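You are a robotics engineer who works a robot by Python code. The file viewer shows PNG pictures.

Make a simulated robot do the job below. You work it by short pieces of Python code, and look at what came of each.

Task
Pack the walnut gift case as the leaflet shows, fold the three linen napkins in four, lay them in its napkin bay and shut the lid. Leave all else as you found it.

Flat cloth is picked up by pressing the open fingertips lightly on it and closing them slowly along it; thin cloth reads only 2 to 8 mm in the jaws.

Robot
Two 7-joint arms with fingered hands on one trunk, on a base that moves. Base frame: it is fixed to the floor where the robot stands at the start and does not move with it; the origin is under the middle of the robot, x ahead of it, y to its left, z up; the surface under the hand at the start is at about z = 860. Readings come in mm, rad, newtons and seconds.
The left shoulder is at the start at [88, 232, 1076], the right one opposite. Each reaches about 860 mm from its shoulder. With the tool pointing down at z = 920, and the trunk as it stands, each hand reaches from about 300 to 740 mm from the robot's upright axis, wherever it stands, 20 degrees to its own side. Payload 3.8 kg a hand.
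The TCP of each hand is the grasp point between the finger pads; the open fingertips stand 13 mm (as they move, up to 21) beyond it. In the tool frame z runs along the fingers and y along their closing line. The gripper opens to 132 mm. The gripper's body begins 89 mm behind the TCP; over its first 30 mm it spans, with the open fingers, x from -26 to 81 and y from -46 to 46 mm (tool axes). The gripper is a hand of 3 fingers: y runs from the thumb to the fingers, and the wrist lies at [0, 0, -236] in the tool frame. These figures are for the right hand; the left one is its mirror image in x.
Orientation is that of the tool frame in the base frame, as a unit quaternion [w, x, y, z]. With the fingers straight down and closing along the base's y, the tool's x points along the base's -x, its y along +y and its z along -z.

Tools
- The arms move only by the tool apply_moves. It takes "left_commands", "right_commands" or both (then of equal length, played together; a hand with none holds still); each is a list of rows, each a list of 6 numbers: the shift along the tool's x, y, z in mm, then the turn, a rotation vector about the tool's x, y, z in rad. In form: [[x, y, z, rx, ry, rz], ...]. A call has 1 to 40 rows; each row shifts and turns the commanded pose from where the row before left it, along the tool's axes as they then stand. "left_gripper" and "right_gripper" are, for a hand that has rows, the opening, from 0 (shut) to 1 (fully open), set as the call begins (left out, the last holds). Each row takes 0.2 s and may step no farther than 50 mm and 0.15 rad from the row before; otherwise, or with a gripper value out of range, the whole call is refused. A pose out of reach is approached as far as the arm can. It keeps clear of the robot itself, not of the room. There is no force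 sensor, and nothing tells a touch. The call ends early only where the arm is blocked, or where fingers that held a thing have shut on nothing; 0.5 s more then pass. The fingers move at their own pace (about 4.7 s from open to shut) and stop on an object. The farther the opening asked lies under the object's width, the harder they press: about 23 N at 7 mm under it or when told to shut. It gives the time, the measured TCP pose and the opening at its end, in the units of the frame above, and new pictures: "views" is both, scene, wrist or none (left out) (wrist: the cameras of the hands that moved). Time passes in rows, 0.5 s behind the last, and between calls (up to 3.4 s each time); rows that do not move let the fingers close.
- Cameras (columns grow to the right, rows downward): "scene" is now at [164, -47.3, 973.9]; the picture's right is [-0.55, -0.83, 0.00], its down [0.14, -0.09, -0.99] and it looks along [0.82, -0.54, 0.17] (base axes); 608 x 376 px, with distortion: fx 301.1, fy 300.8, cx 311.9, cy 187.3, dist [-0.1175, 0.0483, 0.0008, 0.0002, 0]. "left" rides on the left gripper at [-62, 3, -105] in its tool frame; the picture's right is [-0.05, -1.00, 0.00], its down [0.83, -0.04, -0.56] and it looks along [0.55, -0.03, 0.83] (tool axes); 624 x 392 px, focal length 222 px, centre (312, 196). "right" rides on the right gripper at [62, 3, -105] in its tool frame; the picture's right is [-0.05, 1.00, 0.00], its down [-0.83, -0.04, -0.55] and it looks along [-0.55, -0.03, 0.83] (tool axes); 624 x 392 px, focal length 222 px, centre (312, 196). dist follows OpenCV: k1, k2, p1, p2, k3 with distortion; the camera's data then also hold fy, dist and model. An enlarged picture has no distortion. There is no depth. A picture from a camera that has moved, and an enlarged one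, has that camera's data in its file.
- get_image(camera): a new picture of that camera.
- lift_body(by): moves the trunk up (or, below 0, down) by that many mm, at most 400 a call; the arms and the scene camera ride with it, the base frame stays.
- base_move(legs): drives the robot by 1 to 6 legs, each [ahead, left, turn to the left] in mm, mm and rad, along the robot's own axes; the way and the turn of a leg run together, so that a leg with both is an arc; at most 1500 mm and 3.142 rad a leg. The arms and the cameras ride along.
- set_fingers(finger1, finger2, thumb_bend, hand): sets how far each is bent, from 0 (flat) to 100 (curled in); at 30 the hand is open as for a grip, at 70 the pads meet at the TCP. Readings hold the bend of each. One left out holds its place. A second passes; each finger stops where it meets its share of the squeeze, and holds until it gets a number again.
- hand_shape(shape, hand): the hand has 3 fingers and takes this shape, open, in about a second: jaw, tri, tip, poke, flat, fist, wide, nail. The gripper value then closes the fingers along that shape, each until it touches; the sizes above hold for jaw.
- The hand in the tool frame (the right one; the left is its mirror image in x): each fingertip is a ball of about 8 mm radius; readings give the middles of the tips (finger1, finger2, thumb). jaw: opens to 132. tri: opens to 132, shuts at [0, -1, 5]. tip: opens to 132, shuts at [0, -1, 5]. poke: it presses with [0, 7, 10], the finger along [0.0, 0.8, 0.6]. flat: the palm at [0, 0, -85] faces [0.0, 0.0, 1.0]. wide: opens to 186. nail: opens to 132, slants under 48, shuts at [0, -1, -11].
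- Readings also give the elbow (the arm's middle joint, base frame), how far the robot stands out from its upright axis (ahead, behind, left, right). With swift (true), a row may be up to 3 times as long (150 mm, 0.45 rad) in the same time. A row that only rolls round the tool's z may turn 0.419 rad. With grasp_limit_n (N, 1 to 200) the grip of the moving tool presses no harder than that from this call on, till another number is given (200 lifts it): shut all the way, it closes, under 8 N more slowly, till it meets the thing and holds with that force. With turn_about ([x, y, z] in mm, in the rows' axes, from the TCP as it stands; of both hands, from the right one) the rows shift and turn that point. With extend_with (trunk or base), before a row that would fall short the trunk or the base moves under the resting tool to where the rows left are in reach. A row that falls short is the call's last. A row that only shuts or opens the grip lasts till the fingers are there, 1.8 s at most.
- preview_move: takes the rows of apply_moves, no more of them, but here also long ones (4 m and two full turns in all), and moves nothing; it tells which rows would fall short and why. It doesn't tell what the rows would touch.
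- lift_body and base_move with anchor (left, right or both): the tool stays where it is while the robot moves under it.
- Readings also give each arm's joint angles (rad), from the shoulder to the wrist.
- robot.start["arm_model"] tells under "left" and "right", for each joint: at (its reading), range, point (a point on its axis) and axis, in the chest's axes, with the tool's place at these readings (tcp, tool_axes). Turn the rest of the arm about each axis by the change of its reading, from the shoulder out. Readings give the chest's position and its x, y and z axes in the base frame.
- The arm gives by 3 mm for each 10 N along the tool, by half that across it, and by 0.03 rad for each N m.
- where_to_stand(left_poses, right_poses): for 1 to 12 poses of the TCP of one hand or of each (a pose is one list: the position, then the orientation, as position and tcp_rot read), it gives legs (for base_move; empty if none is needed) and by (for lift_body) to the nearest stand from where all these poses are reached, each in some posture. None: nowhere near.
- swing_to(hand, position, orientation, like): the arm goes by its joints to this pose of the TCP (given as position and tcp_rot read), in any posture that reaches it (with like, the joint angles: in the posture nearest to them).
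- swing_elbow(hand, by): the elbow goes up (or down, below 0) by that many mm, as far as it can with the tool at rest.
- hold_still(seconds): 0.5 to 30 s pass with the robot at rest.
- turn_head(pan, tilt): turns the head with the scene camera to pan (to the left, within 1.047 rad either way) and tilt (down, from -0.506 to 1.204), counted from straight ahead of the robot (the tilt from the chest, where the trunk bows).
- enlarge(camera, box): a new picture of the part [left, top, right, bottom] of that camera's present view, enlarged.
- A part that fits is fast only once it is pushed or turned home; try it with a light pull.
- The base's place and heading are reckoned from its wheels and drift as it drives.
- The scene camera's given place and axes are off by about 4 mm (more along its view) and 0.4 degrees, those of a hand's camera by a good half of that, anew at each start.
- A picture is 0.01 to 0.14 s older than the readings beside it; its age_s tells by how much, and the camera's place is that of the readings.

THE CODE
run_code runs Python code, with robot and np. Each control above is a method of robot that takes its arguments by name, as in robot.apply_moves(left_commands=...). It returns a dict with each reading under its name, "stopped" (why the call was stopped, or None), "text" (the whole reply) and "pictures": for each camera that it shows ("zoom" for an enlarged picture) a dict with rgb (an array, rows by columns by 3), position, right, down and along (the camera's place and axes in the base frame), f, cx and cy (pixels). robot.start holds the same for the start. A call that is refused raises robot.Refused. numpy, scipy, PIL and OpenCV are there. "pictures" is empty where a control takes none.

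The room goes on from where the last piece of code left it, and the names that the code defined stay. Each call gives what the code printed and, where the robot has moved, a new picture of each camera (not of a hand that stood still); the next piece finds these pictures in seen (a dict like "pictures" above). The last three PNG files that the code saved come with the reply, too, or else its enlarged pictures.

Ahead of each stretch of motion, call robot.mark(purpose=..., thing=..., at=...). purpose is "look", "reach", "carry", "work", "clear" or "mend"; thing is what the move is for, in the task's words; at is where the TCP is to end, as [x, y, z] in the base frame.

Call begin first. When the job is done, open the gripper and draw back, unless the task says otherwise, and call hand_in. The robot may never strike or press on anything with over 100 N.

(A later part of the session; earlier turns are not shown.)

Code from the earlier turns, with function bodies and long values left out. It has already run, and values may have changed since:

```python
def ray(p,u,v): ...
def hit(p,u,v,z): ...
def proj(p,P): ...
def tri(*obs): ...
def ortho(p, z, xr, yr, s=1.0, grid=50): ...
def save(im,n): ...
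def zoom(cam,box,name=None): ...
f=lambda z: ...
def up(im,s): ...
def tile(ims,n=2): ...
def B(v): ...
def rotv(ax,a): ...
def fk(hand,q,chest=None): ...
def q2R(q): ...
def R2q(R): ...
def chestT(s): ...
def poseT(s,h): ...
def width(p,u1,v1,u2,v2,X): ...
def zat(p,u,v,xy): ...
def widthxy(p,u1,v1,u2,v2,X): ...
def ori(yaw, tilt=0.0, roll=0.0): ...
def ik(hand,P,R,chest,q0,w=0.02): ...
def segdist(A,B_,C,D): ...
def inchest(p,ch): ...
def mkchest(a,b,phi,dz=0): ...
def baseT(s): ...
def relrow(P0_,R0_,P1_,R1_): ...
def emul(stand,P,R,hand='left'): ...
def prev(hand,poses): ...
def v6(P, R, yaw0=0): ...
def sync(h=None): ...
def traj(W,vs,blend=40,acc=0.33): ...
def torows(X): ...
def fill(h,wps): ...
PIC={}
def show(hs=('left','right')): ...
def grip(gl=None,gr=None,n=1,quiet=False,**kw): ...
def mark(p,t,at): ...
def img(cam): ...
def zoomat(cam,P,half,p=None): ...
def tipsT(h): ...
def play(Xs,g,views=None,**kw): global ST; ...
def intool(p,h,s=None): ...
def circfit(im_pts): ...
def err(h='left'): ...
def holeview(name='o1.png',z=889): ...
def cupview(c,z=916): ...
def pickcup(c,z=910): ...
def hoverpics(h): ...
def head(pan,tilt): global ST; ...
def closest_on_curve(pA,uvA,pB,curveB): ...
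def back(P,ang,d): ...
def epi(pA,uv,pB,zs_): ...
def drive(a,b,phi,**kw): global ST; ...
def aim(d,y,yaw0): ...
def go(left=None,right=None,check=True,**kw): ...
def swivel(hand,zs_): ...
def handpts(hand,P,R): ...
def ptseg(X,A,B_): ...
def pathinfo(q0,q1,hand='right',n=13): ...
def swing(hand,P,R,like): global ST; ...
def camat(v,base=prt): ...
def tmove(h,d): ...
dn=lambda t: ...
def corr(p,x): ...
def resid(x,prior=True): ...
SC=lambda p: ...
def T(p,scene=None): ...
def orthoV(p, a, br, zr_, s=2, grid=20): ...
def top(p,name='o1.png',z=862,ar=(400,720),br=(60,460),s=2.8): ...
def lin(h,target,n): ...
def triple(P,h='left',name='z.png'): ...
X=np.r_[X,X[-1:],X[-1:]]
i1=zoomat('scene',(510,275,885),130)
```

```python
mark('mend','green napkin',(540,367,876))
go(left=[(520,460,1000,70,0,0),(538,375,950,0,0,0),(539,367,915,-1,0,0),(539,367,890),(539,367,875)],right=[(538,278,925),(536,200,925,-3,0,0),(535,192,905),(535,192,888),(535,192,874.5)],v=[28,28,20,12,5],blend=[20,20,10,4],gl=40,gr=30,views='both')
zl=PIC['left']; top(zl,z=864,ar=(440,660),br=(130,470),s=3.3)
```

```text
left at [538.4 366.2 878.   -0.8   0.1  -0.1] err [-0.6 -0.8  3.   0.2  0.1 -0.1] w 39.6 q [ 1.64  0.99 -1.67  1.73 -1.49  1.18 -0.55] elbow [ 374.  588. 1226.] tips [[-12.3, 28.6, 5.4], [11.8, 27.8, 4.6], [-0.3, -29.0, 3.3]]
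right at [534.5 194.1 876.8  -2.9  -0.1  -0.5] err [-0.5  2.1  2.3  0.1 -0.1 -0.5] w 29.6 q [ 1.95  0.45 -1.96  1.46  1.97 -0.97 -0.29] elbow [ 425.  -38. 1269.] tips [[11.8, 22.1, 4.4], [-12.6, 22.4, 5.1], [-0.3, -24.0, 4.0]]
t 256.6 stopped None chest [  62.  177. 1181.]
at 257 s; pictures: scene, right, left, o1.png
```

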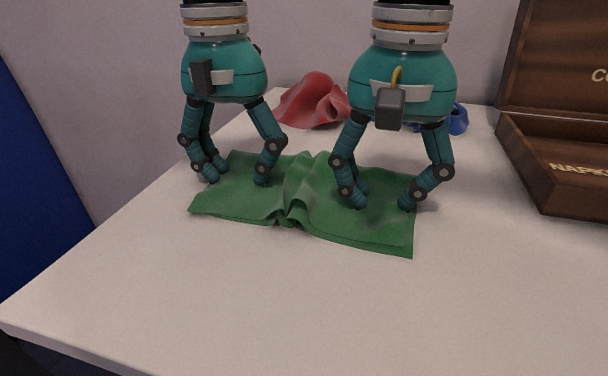

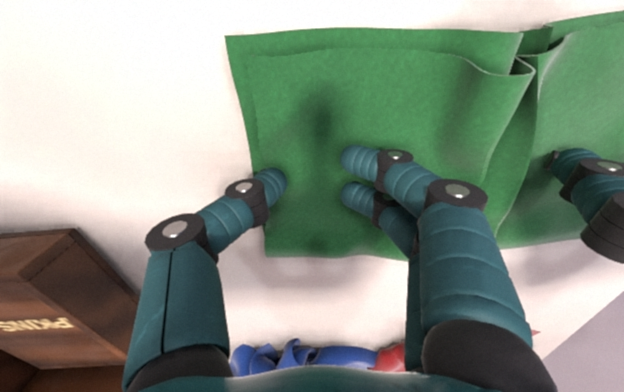

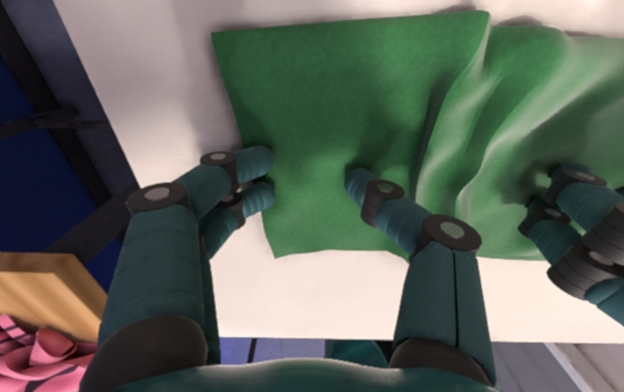

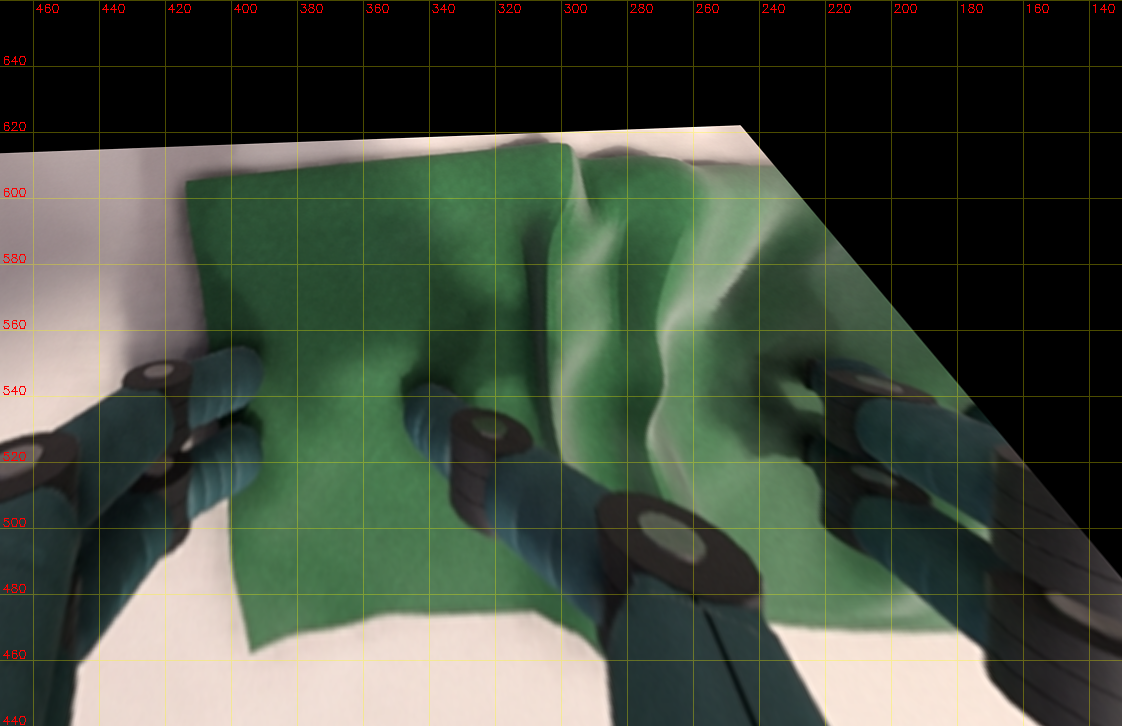

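```python
go(left=[(548,403,875,-11,0,0)],v=7,views='both')
top(PIC['scene'],z=864,ar=(440,660),br=(120,470),s=3.2)
mark('work','green napkin',(544,380,876))
X=lin('left',(543.5,380,875),8); X=np.r_[X,X[-1:],X[-1:]]
play({'left':X},{'left':0},views='both'); show(['left'])
i1=zoomat('scene',(520,380,880),80); i3=zoomat('left',(544,380,875),150)
save(tile([i1['rgb'],i3['rgb']]),'z.png')
```

```text
left at [547.5 400.6 878.7 -10.5  -0.   -0.3] err [-0.5 -2.4  3.7  0.5 -0.  -0.3] w 39.6 q [ 1.62  1.05 -1.66  1.71 -1.49  1.18 -0.81] elbow [ 362.  606. 1226.] tips [[-11.3, 29.1, 6.2], [11.1, 28.5, 6.4], [-0.3, -29.0, 3.3]]
t 258.6 stopped None chest [  63.  177. 1180.]
left at [543.  379.5 878.3 -11.   -0.2  -0.1] err [-0.5 -0.5  3.3 -0.  -0.2 -0.1] w 0.0 q [ 1.63  1.02 -1.66  1.72 -1.5   1.18 -0.76] elbow [ 369.  596. 1224.] tips [[-12.1, 11.8, 4.3], [11.8, 10.0, 5.5], [0.0, -4.6, 3.8]]
t 261.1 stopped None chest [  63.  177. 1180.]
at 261 s; pictures: scene, left, o1.png, z.png
```

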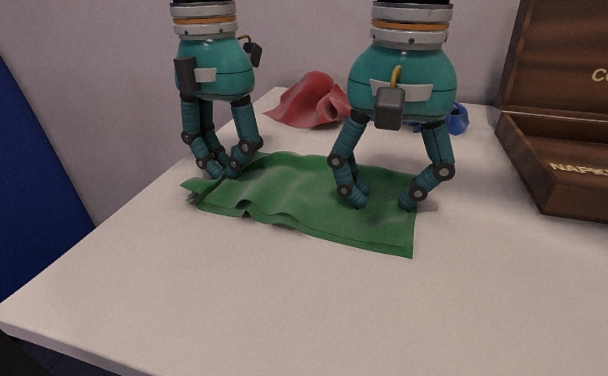

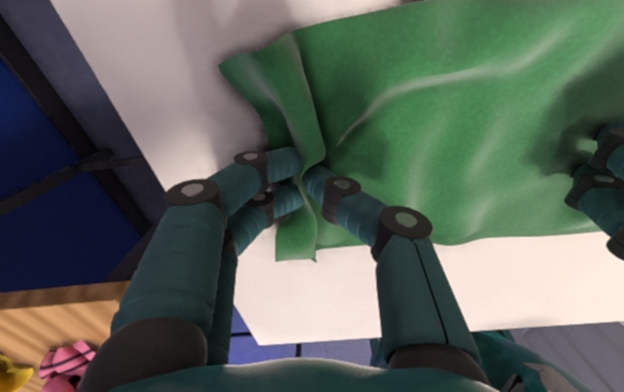

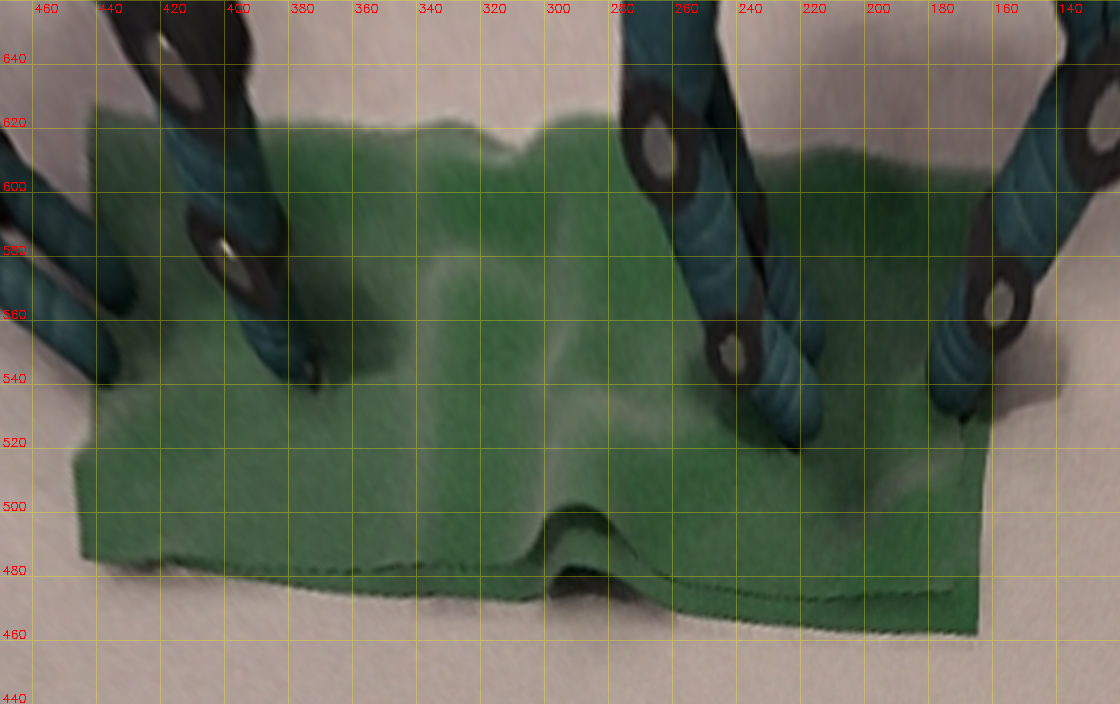

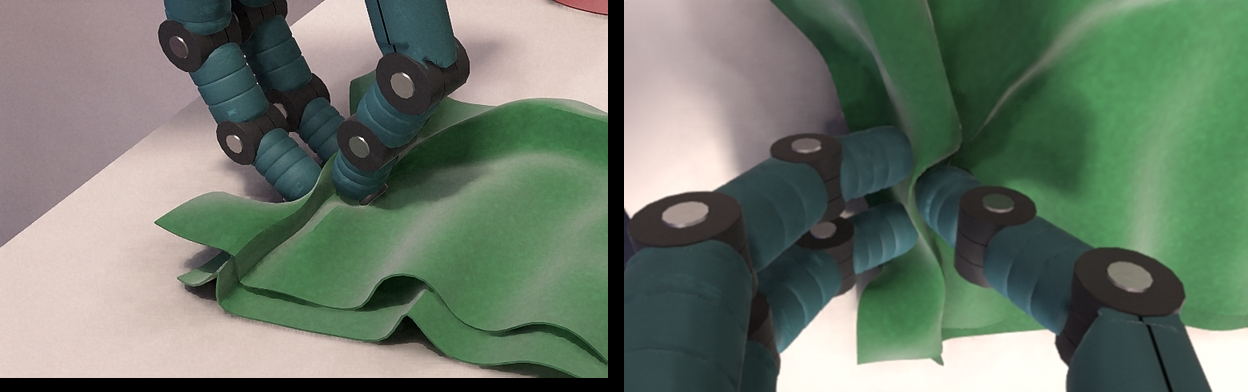

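```python
mark('work','green napkin',(545,385,920))
go(left=[(545,388,895),(545,385,922)],right=[(535,192,905),(530,150,960)],v=[10,18],blend=10,views='both')
i1=zoomat('scene',(520,380,890),90); i3=zoomat('left',(545,385,900),170); i4=zoomat('right',(530,380,890),90)
save(tile([i1['rgb'],i3['rgb'],i4['rgb']]),'z.png')
```

```text
left at [544.3 384.6 922.6 -11.    0.   -0. ] err [-0.7 -0.4  0.6 -0.   0.  -0. ] w 0.0 q [ 1.71  1.07 -1.65  1.75 -1.42  1.24 -0.79] elbow [ 361.  602. 1250.] tips [[-12.2, 10.7, 5.1], [11.8, 8.9, 5.4], [0.0, -4.6, 3.8]]
right at [529.8 151.8 959.3  -2.8   0.   -0.6] err [-0.2  1.8 -0.7  0.2  0.  -0.6] w 28.9 q [ 2.1   0.65 -1.93  1.63  2.05 -1.06 -0.34] elbow [ 406.  -88. 1328.] tips [[11.7, 23.0, 5.3], [-12.6, 22.4, 5.1], [-0.3, -24.0, 4.0]]
t 263.2 stopped None chest [  64.  178. 1180.]
at 263 s; pictures: scene, right, left, z.png
```

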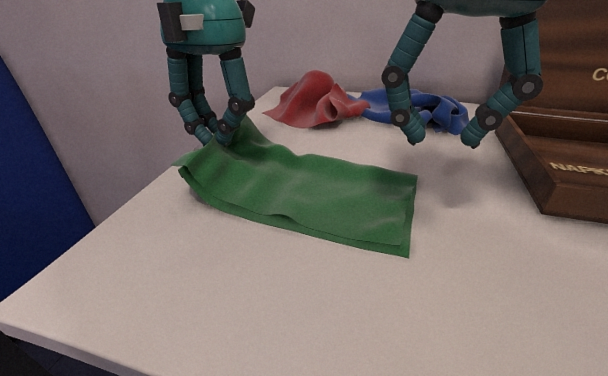

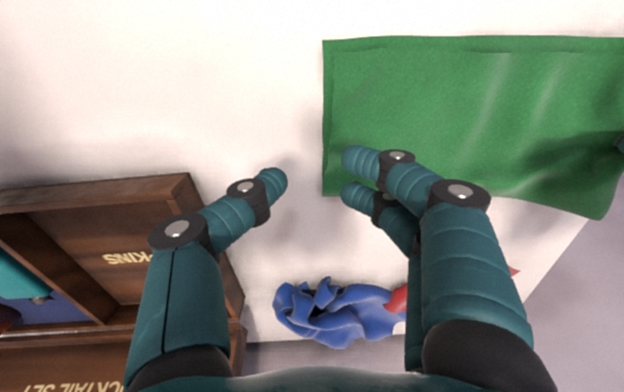

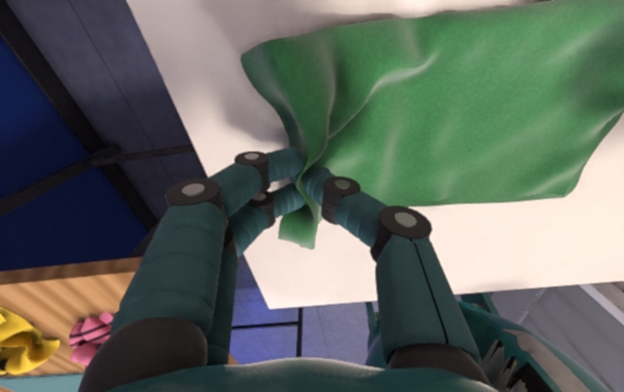

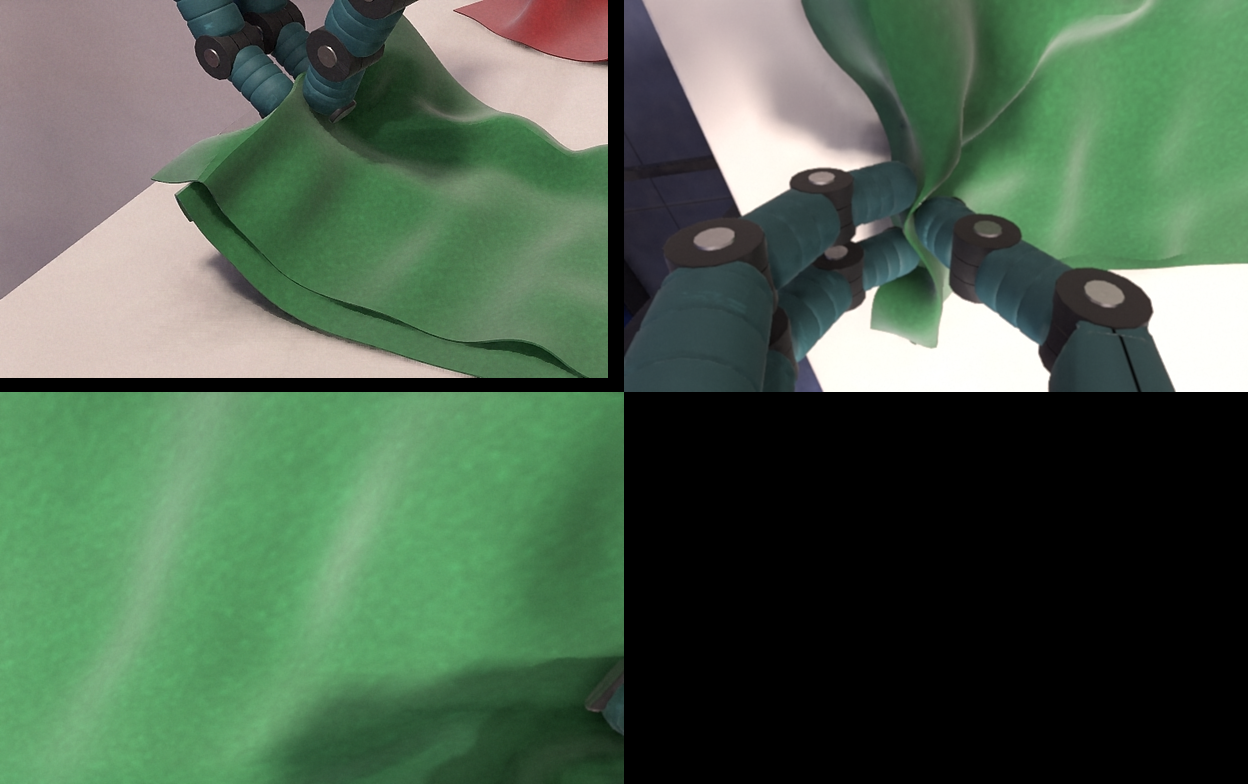

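```python
mark('work','green napkin',(530,210,893))
go(left=[(542,348,948,-8,0,-8),(537,303,955,-3,0,-16),(533,255,940,2,0,-26),(530,222,912,5,0,-33),(530,210,895,6,0,-35)],
   right=[(505,40,1020),(480,-60,1050),(480,-80,1060),(480,-80,1060),(480,-80,1060)],v=[35,26,14,12,8],blend=20,views='both')
i1=zoomat('scene',(520,240,890),130); save(up(i1['rgb'],2),'z.png')
top(PIC['left'],z=866,ar=(440,660),br=(120,400),s=3.6)
```

```text
left at [529.2 209.3 895.7   6.2   0.1 -34.8] err [-0.8 -0.7  0.7  0.2  0.1  0.2] w 0.0 q [ 1.83  0.14 -1.79  1.05 -1.4   1.74 -0.26] elbow [ 412.  320. 1202.] tips [[-11.5, 8.9, 4.5], [11.8, 8.9, 5.4], [-0.3, -2.7, 4.1]]
right at [ 480.3  -79.2 1058.3   -2.6    0.3   -0.3] err [ 0.3  0.8 -1.7  0.4  0.3 -0.3] w 28.9 q [ 2.26  1.4  -2.    2.    2.02 -1.3  -0.65] elbow [ 274. -285. 1361.] tips [[11.7, 23.0, 5.3], [-12.6, 22.4, 5.1], [-0.3, -24.0, 4.0]]
t 267.5 stopped None chest [  64.  178. 1180.]
at 268 s; pictures: scene, right, left, z.png, o1.png
```

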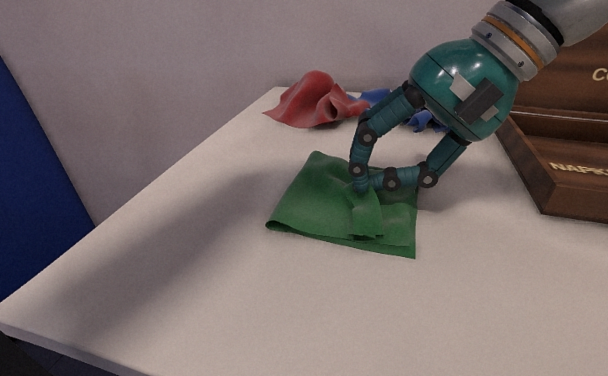

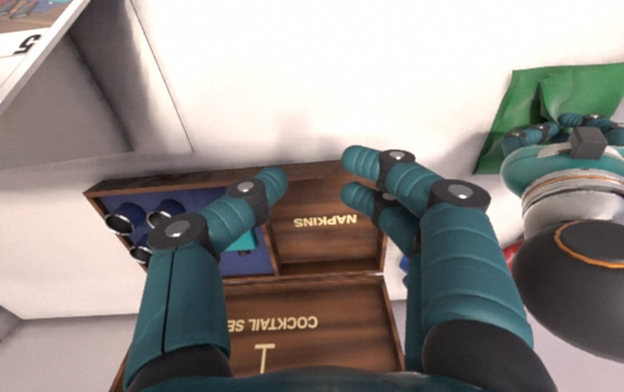

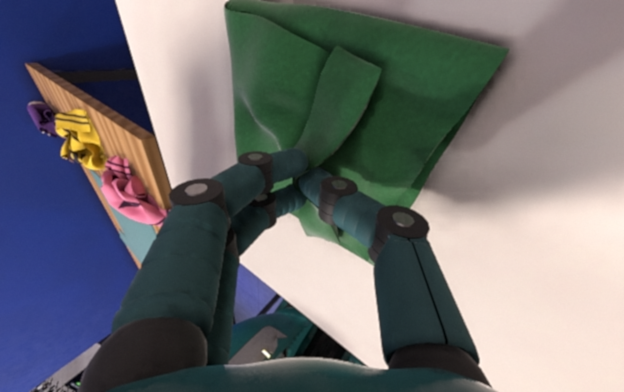

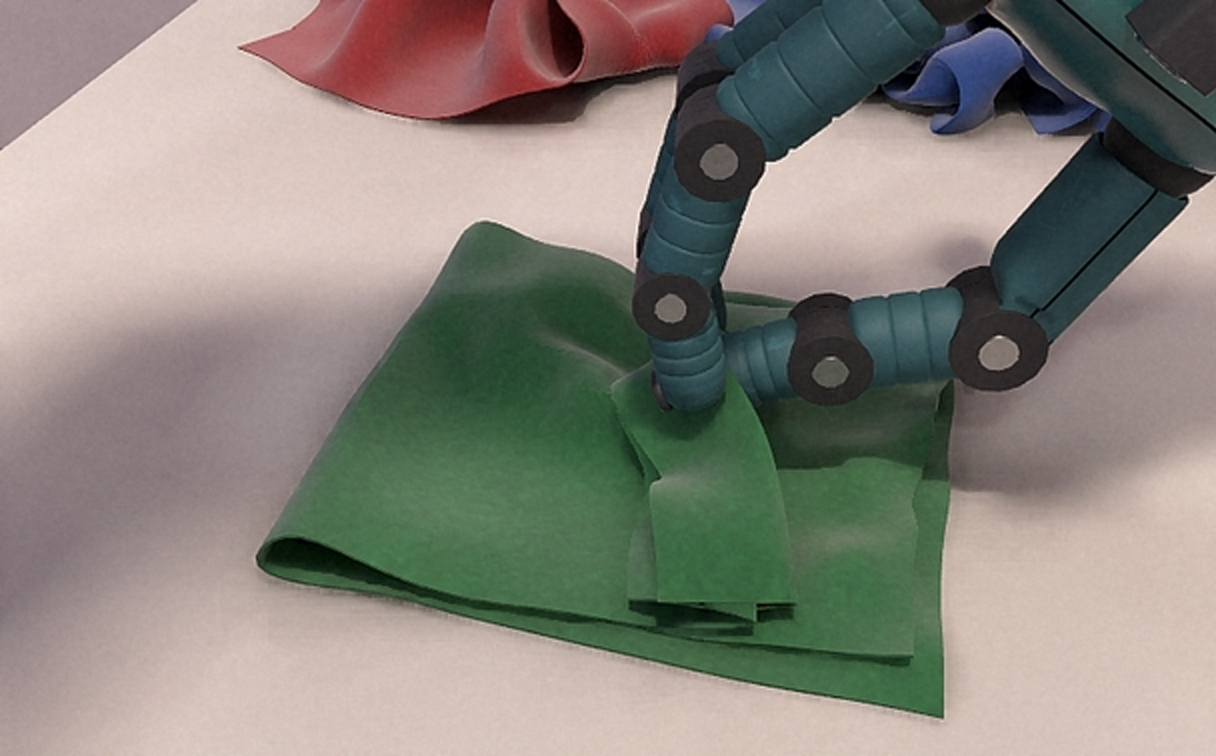

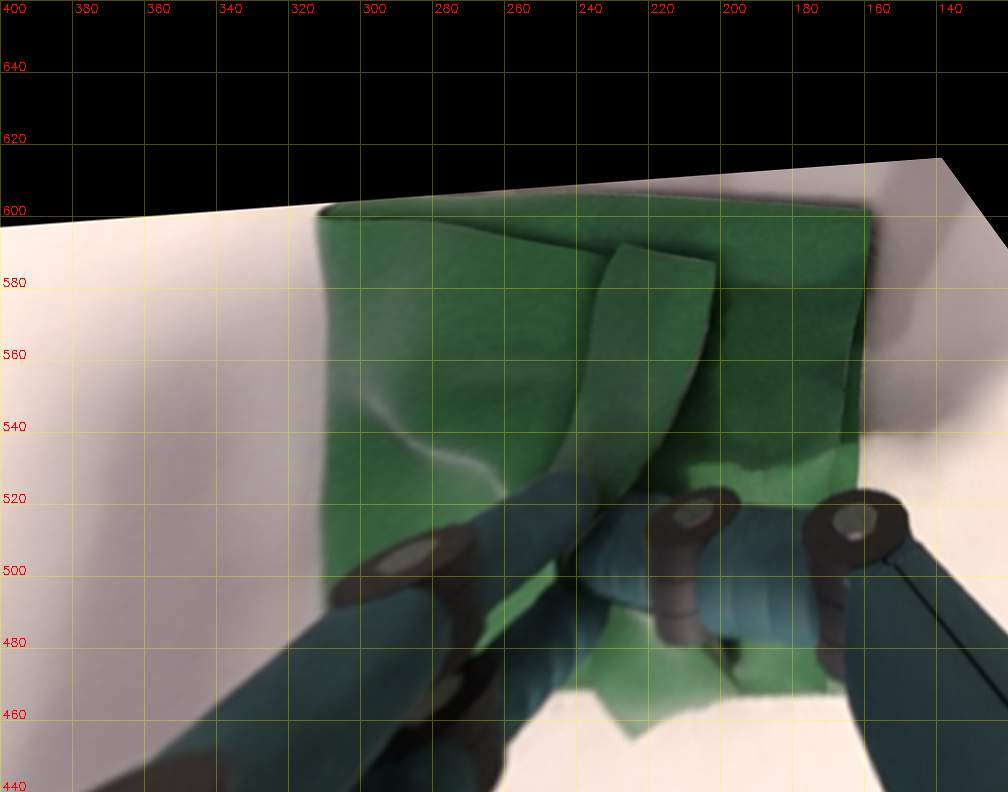

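```python
mark('clear','green napkin',(531,190,915))
go(left=[(532,204,895)],v=5,quiet=True)
go(left=[(532,212,905)],v=1.4,gl=44,check=False,views='both')
i1=zoomat('scene',(520,220,890),110); save(up(i1['rgb'],2),'z.png')
```

```text
left at [531.7 211.2 905.4   6.2  -0.  -34.7] err [-0.3 -0.8  0.4  0.2 -0.   0.3] w 42.9 q [ 1.85  0.16 -1.78  1.06 -1.39  1.75 -0.27] elbow [ 413.  322. 1209.] tips [[-11.9, 30.2, 5.7], [12.2, 29.5, 5.4], [0.5, -31.4, 3.5]]
t 271.5 stopped None chest [  64.  178. 1180.]
at 272 s; pictures: scene, left, z.png
```

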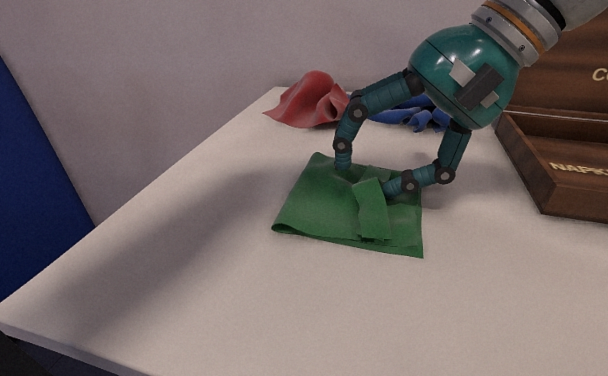

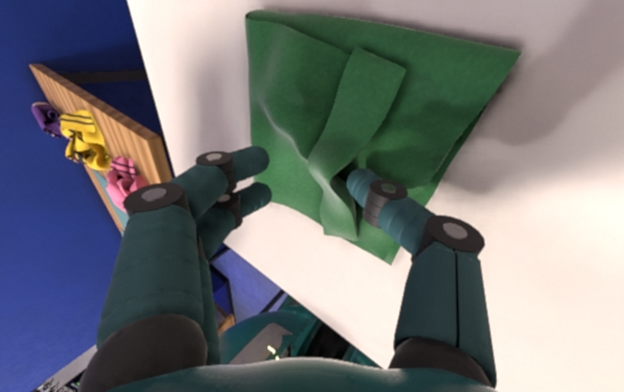

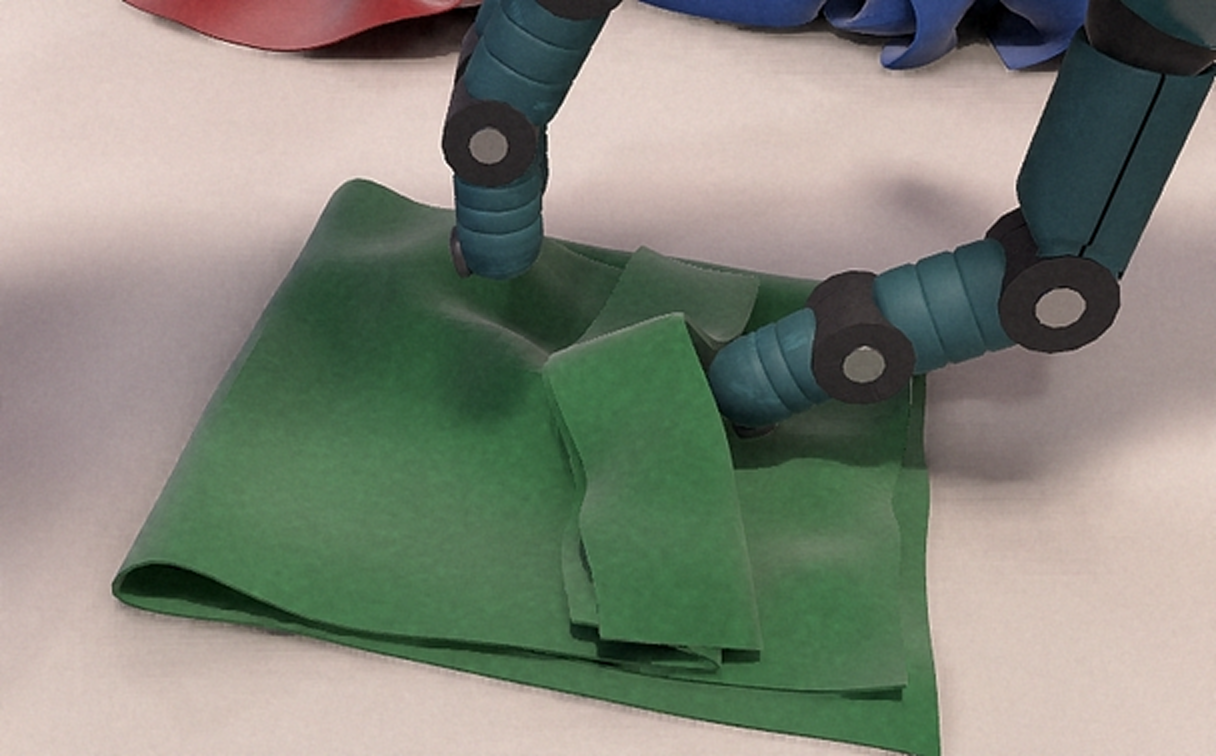

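```python
mark('mend','green napkin',(531,252,880))
go(left=[(532,200,915),(532,205,950,3,0,-20),(531,252,935,0,0,3),(531,252,912,0,0,4)],v=[12,20,20,15],blend=15,gl=8,views='both')
i1=zoomat('scene',(520,220,880),100); i3=zoomat('left',(531,230,875),190)
save(up(i1['rgb'],2),'z.png'); top(i3,z=872,ar=(440,620),br=(130,330),s=5)
```

```text
left at [530.7 252.1 912.5  -0.   -0.    3.7] err [-0.3  0.1  0.5 -0.  -0.  -0.3] w 7.4 q [ 1.72  0.79 -1.58  1.7  -1.44  1.22 -0.36] elbow [ 405.  525. 1231.] tips [[-11.8, 11.5, 5.0], [12.4, 11.9, 5.0], [0.3, -12.8, 3.1]]
t 274.4 stopped None chest [  64.  178. 1180.]
at 274 s; pictures: scene, left, z.png, o1.png
```

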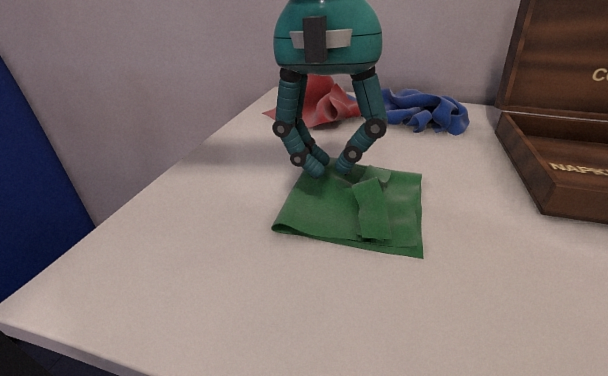

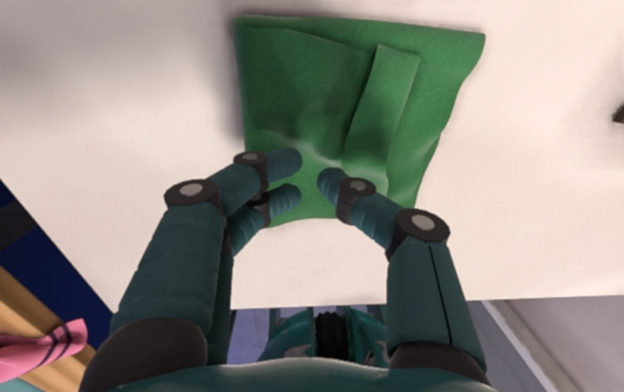

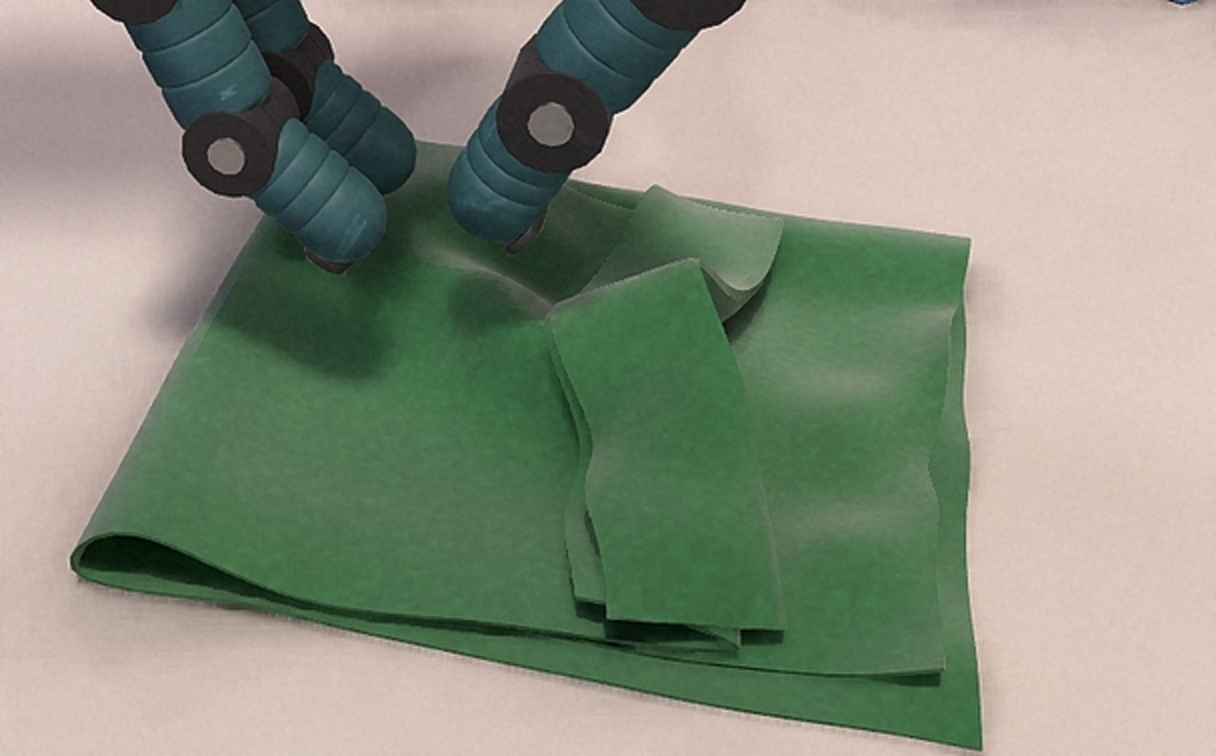

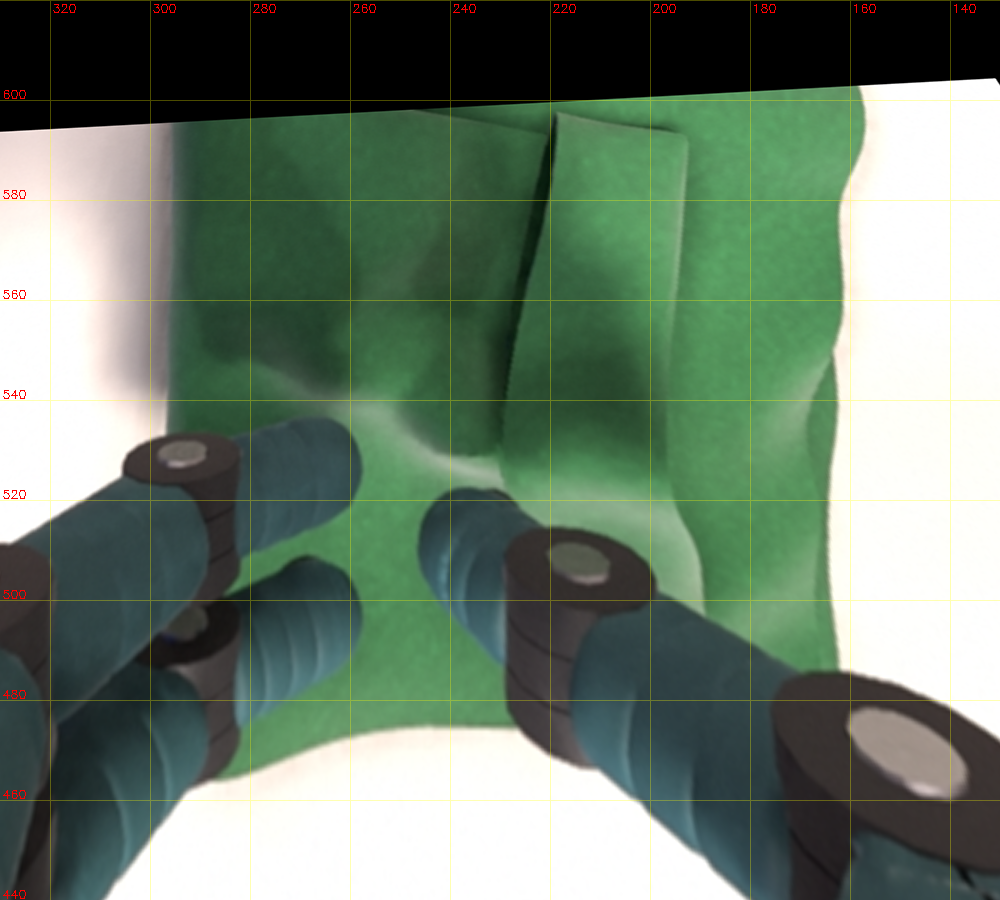

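```python
go(left=[(531,254,892),(531,254,878)],v=[10,5],blend=4)
X=lin('left',(529,210,876,0,0,1.5),16); X=np.r_[X,X[-1:]]
play({'left':X},{'left':96},views='both'); show(['left'])
i1=zoomat('scene',(520,220,880),110); save(up(i1['rgb'],2),'z.png')
```

```text
left at [530.7 253.6 879.4   0.1  -0.    3.7] err [-0.3 -0.4  1.4  0.1 -0.  -0.3] w 7.4 q [ 1.66  0.76 -1.61  1.68 -1.5   1.18 -0.36] elbow [ 408.  523. 1212.] tips [[-11.8, 11.5, 5.0], [12.4, 11.9, 5.0], [0.3, -12.8, 3.1]]
t 275.9 stopped None chest [  63.  177. 1180.]
left at [529.2 210.4 878.8   0.1  -0.1   0.9] err [ 0.2  0.4  2.8  0.1 -0.1 -0.6] w 96.6 q [ 1.7   0.62 -1.61  1.58 -1.5   1.23 -0.29] elbow [ 420.  477. 1209.] tips [[-11.8, 56.1, 5.0], [12.2, 56.4, 5.1], [-0.3, -56.9, 3.6]]
t 279.7 stopped None chest [  63.  178. 1180.]
at 280 s; pictures: scene, left, z.png
```

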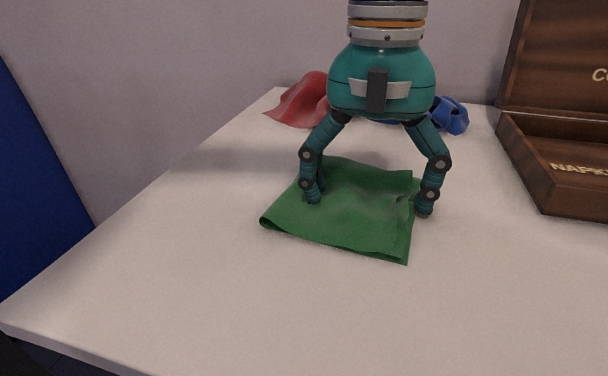

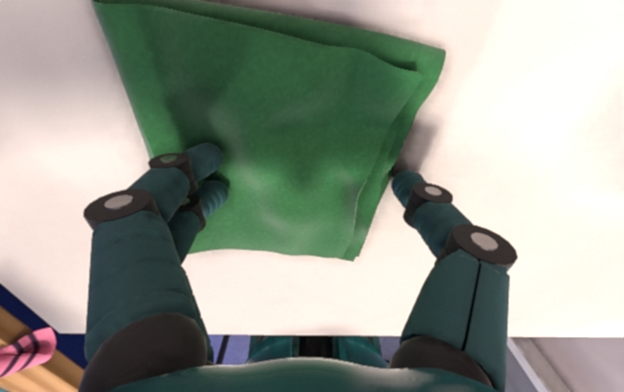

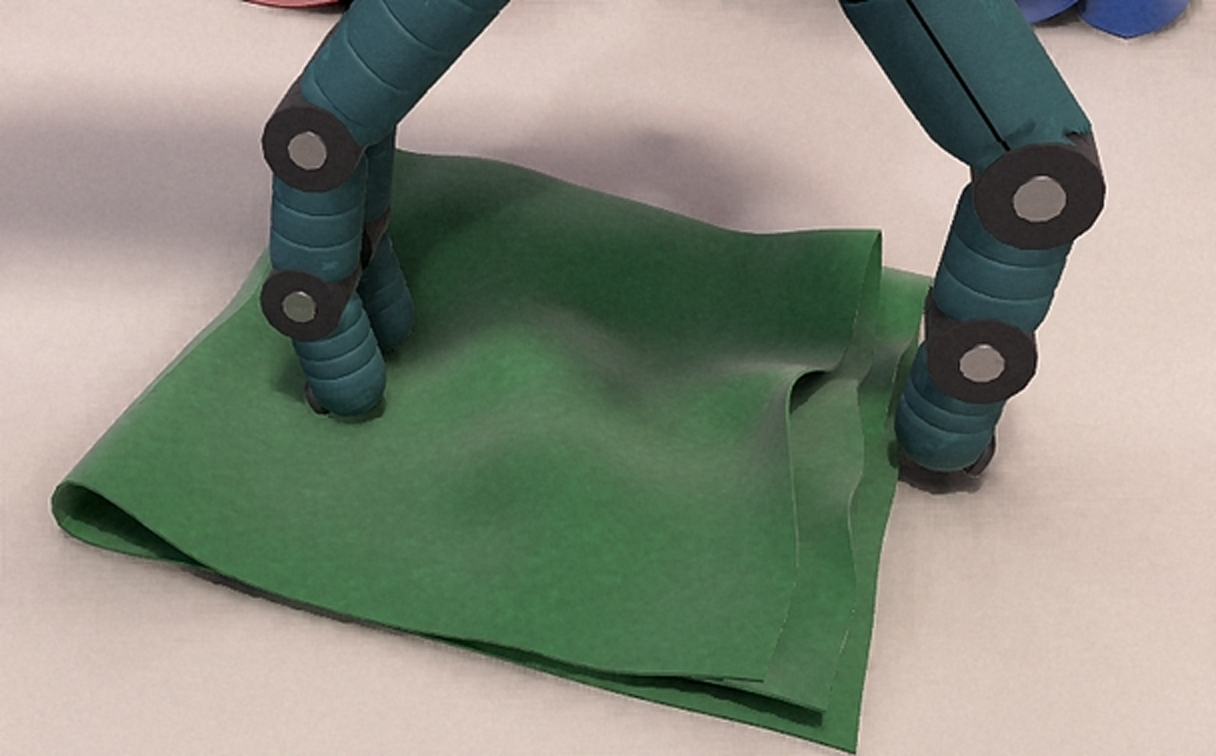

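```python
Rb=img('right'); save(ortho(Rb,899,(520,830),(-220,80),3.3,grid=20),'o2.png')
mark('reach','green napkin',(532,272,878))
go(left=[(529,210,915),(520,380,1000,20,0,0),(500,460,1020,30,0,0),(500,465,1020)],right=[(490,-50,1050),(520,130,1000),(532,272,960,-5,0,0),(532,272,920)],v=[18,38,35,20],blend=30,gr=42,views='both')
top(PIC['right'],z=868,ar=(430,640),br=(130,350),s=4.5)
```

```text
left at [ 499.5  465.1 1020.5   30.    -0.2   -0.1] err [-0.5  0.1  0.5  0.  -0.2 -0.1] w 95.1 q [ 1.82  1.4  -1.57  1.92 -1.3   1.42 -0.2 ] elbow [ 282.  666. 1294.] tips [[-11.8, 56.1, 5.0], [12.2, 56.4, 5.1], [-0.3, -56.9, 3.6]]
right at [531.7 273.5 920.   -4.7   0.   -0. ] err [-0.3  1.5 -0.   0.3  0.  -0. ] w 40.7 q [ 2.04  0.26 -1.89  1.25  2.1  -1.1  -0.27] elbow [ 414.   28. 1277.] tips [[11.9, 29.0, 4.6], [-11.7, 29.6, 5.6], [-0.4, -30.0, 4.3]]
t 283.0 stopped None chest [  64.  178. 1180.]
at 283 s; pictures: scene, right, left, o2.png, o1.png
```

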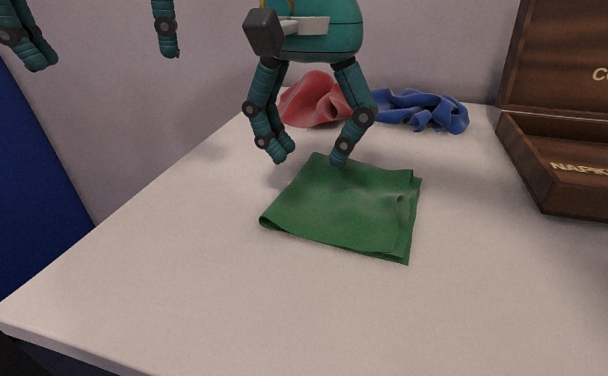

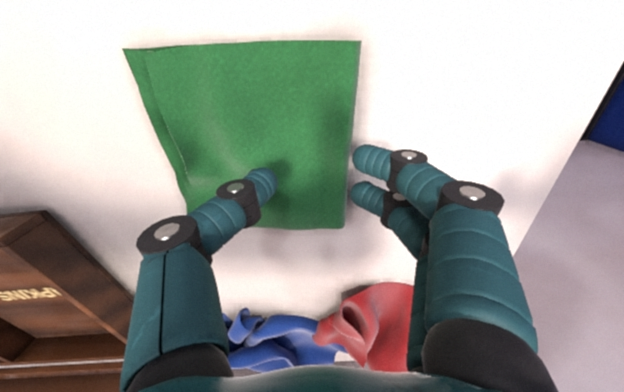

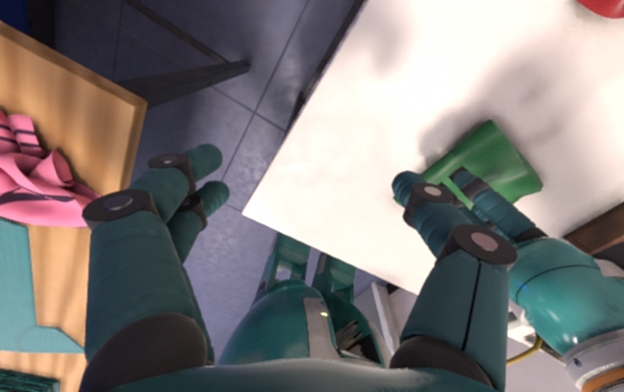

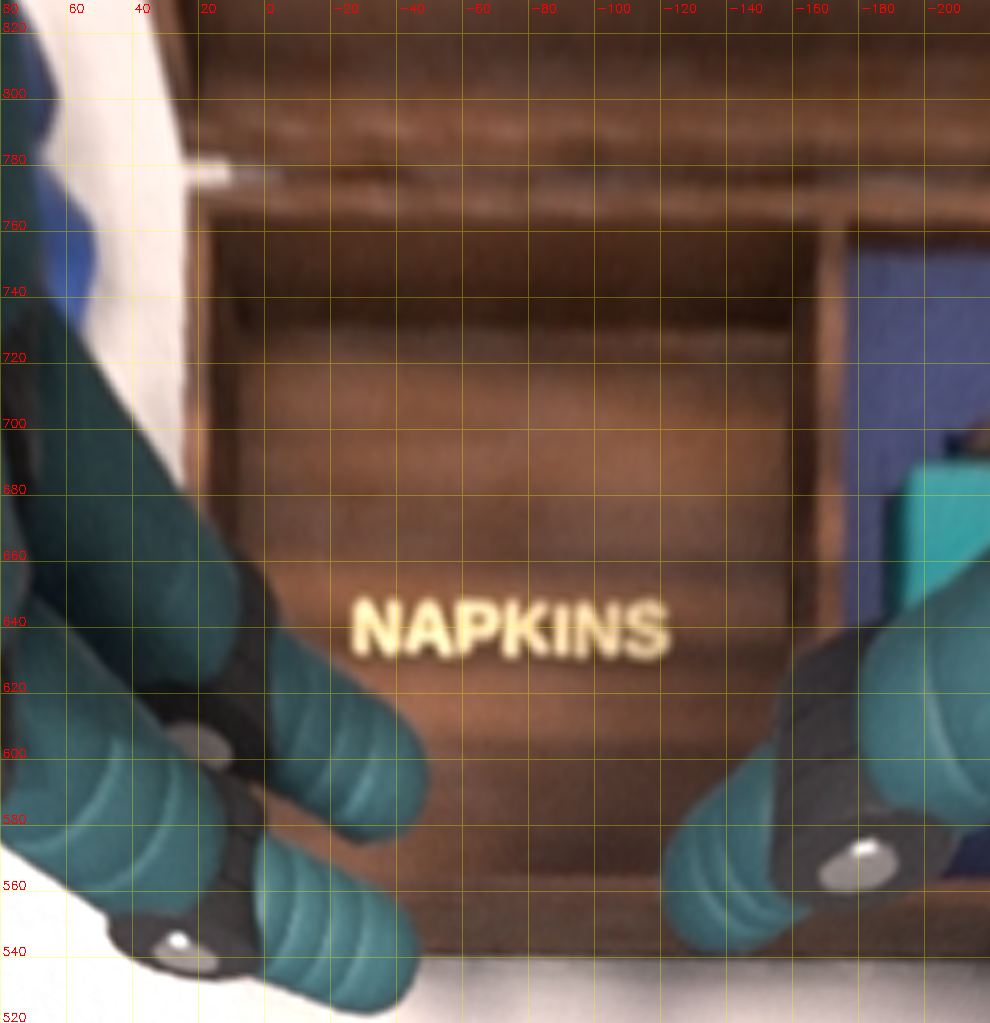

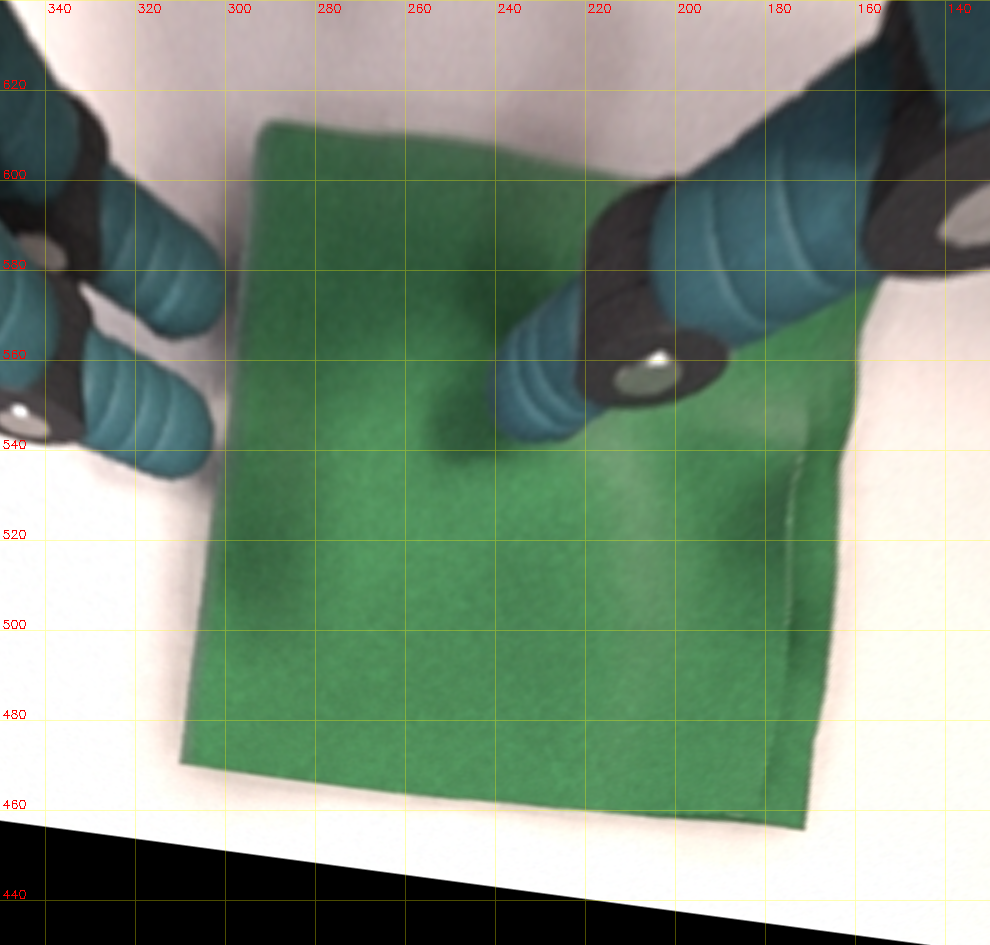

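```python
go(right=[(531,265,892,-7,0,0),(531,265,875)],v=[14,5],blend=4)
mark('carry','green napkin',(670,-140,1010))
X=lin('right',(528.2,242,874.5),8); X=np.r_[X,X[-1:],X[-1:]]
play({'right':X},{'right':0},views='both'); show(['right'])
i1=zoomat('scene',(510,240,880),90)
go(right=[(528,240,925)],v=9,views='both')
i2=zoomat('scene',(510,235,895),90); i3=zoomat('left',(528,250,900),70)
save(tile([i1['rgb'],i2['rgb'],i3['rgb']]),'z.png')
```

```text
right at [530.6 267.7 878.8  -6.7  -0.2  -0.8] err [-0.4  2.7  3.8  0.3 -0.2 -0.8] w 40.3 q [ 1.98  0.24 -1.94  1.26  2.07 -1.01 -0.22] elbow [ 418.   27. 1257.] tips [[11.6, 27.1, 4.9], [-12.3, 27.9, 5.3], [-0.4, -30.0, 4.3]]
t 284.6 stopped None chest [  64.  177. 1180.]
right at [528.3 245.6 878.9  -6.8  -0.2  -0.6] err [ 0.1  3.6  4.4  0.2 -0.2 -0.6] w 0.0 q [ 1.99  0.31 -1.95  1.35  2.04 -0.99 -0.2 ] elbow [ 421.    7. 1265.] tips [[11.7, 8.7, 5.3], [-11.8, 10.4, 4.8], [-0.2, -2.7, 4.2]]
t 287.2 stopped None chest [  64.  178. 1180.]
right at [526.9 241.2 924.7  -6.7   0.1  -0.4] err [-1.1  1.2 -0.3  0.3  0.1 -0.4] w 0.0 q [ 2.06  0.37 -1.92  1.4   2.09 -1.05 -0.22] elbow [ 416.   -3. 1295.] tips [[12.2, 8.5, 4.8], [-11.8, 10.4, 4.8], [0.7, -1.9, 3.6]]
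t 290.0 stopped None chest [  64.  178. 1180.]
at 290 s; pictures: scene, right, z.png
```

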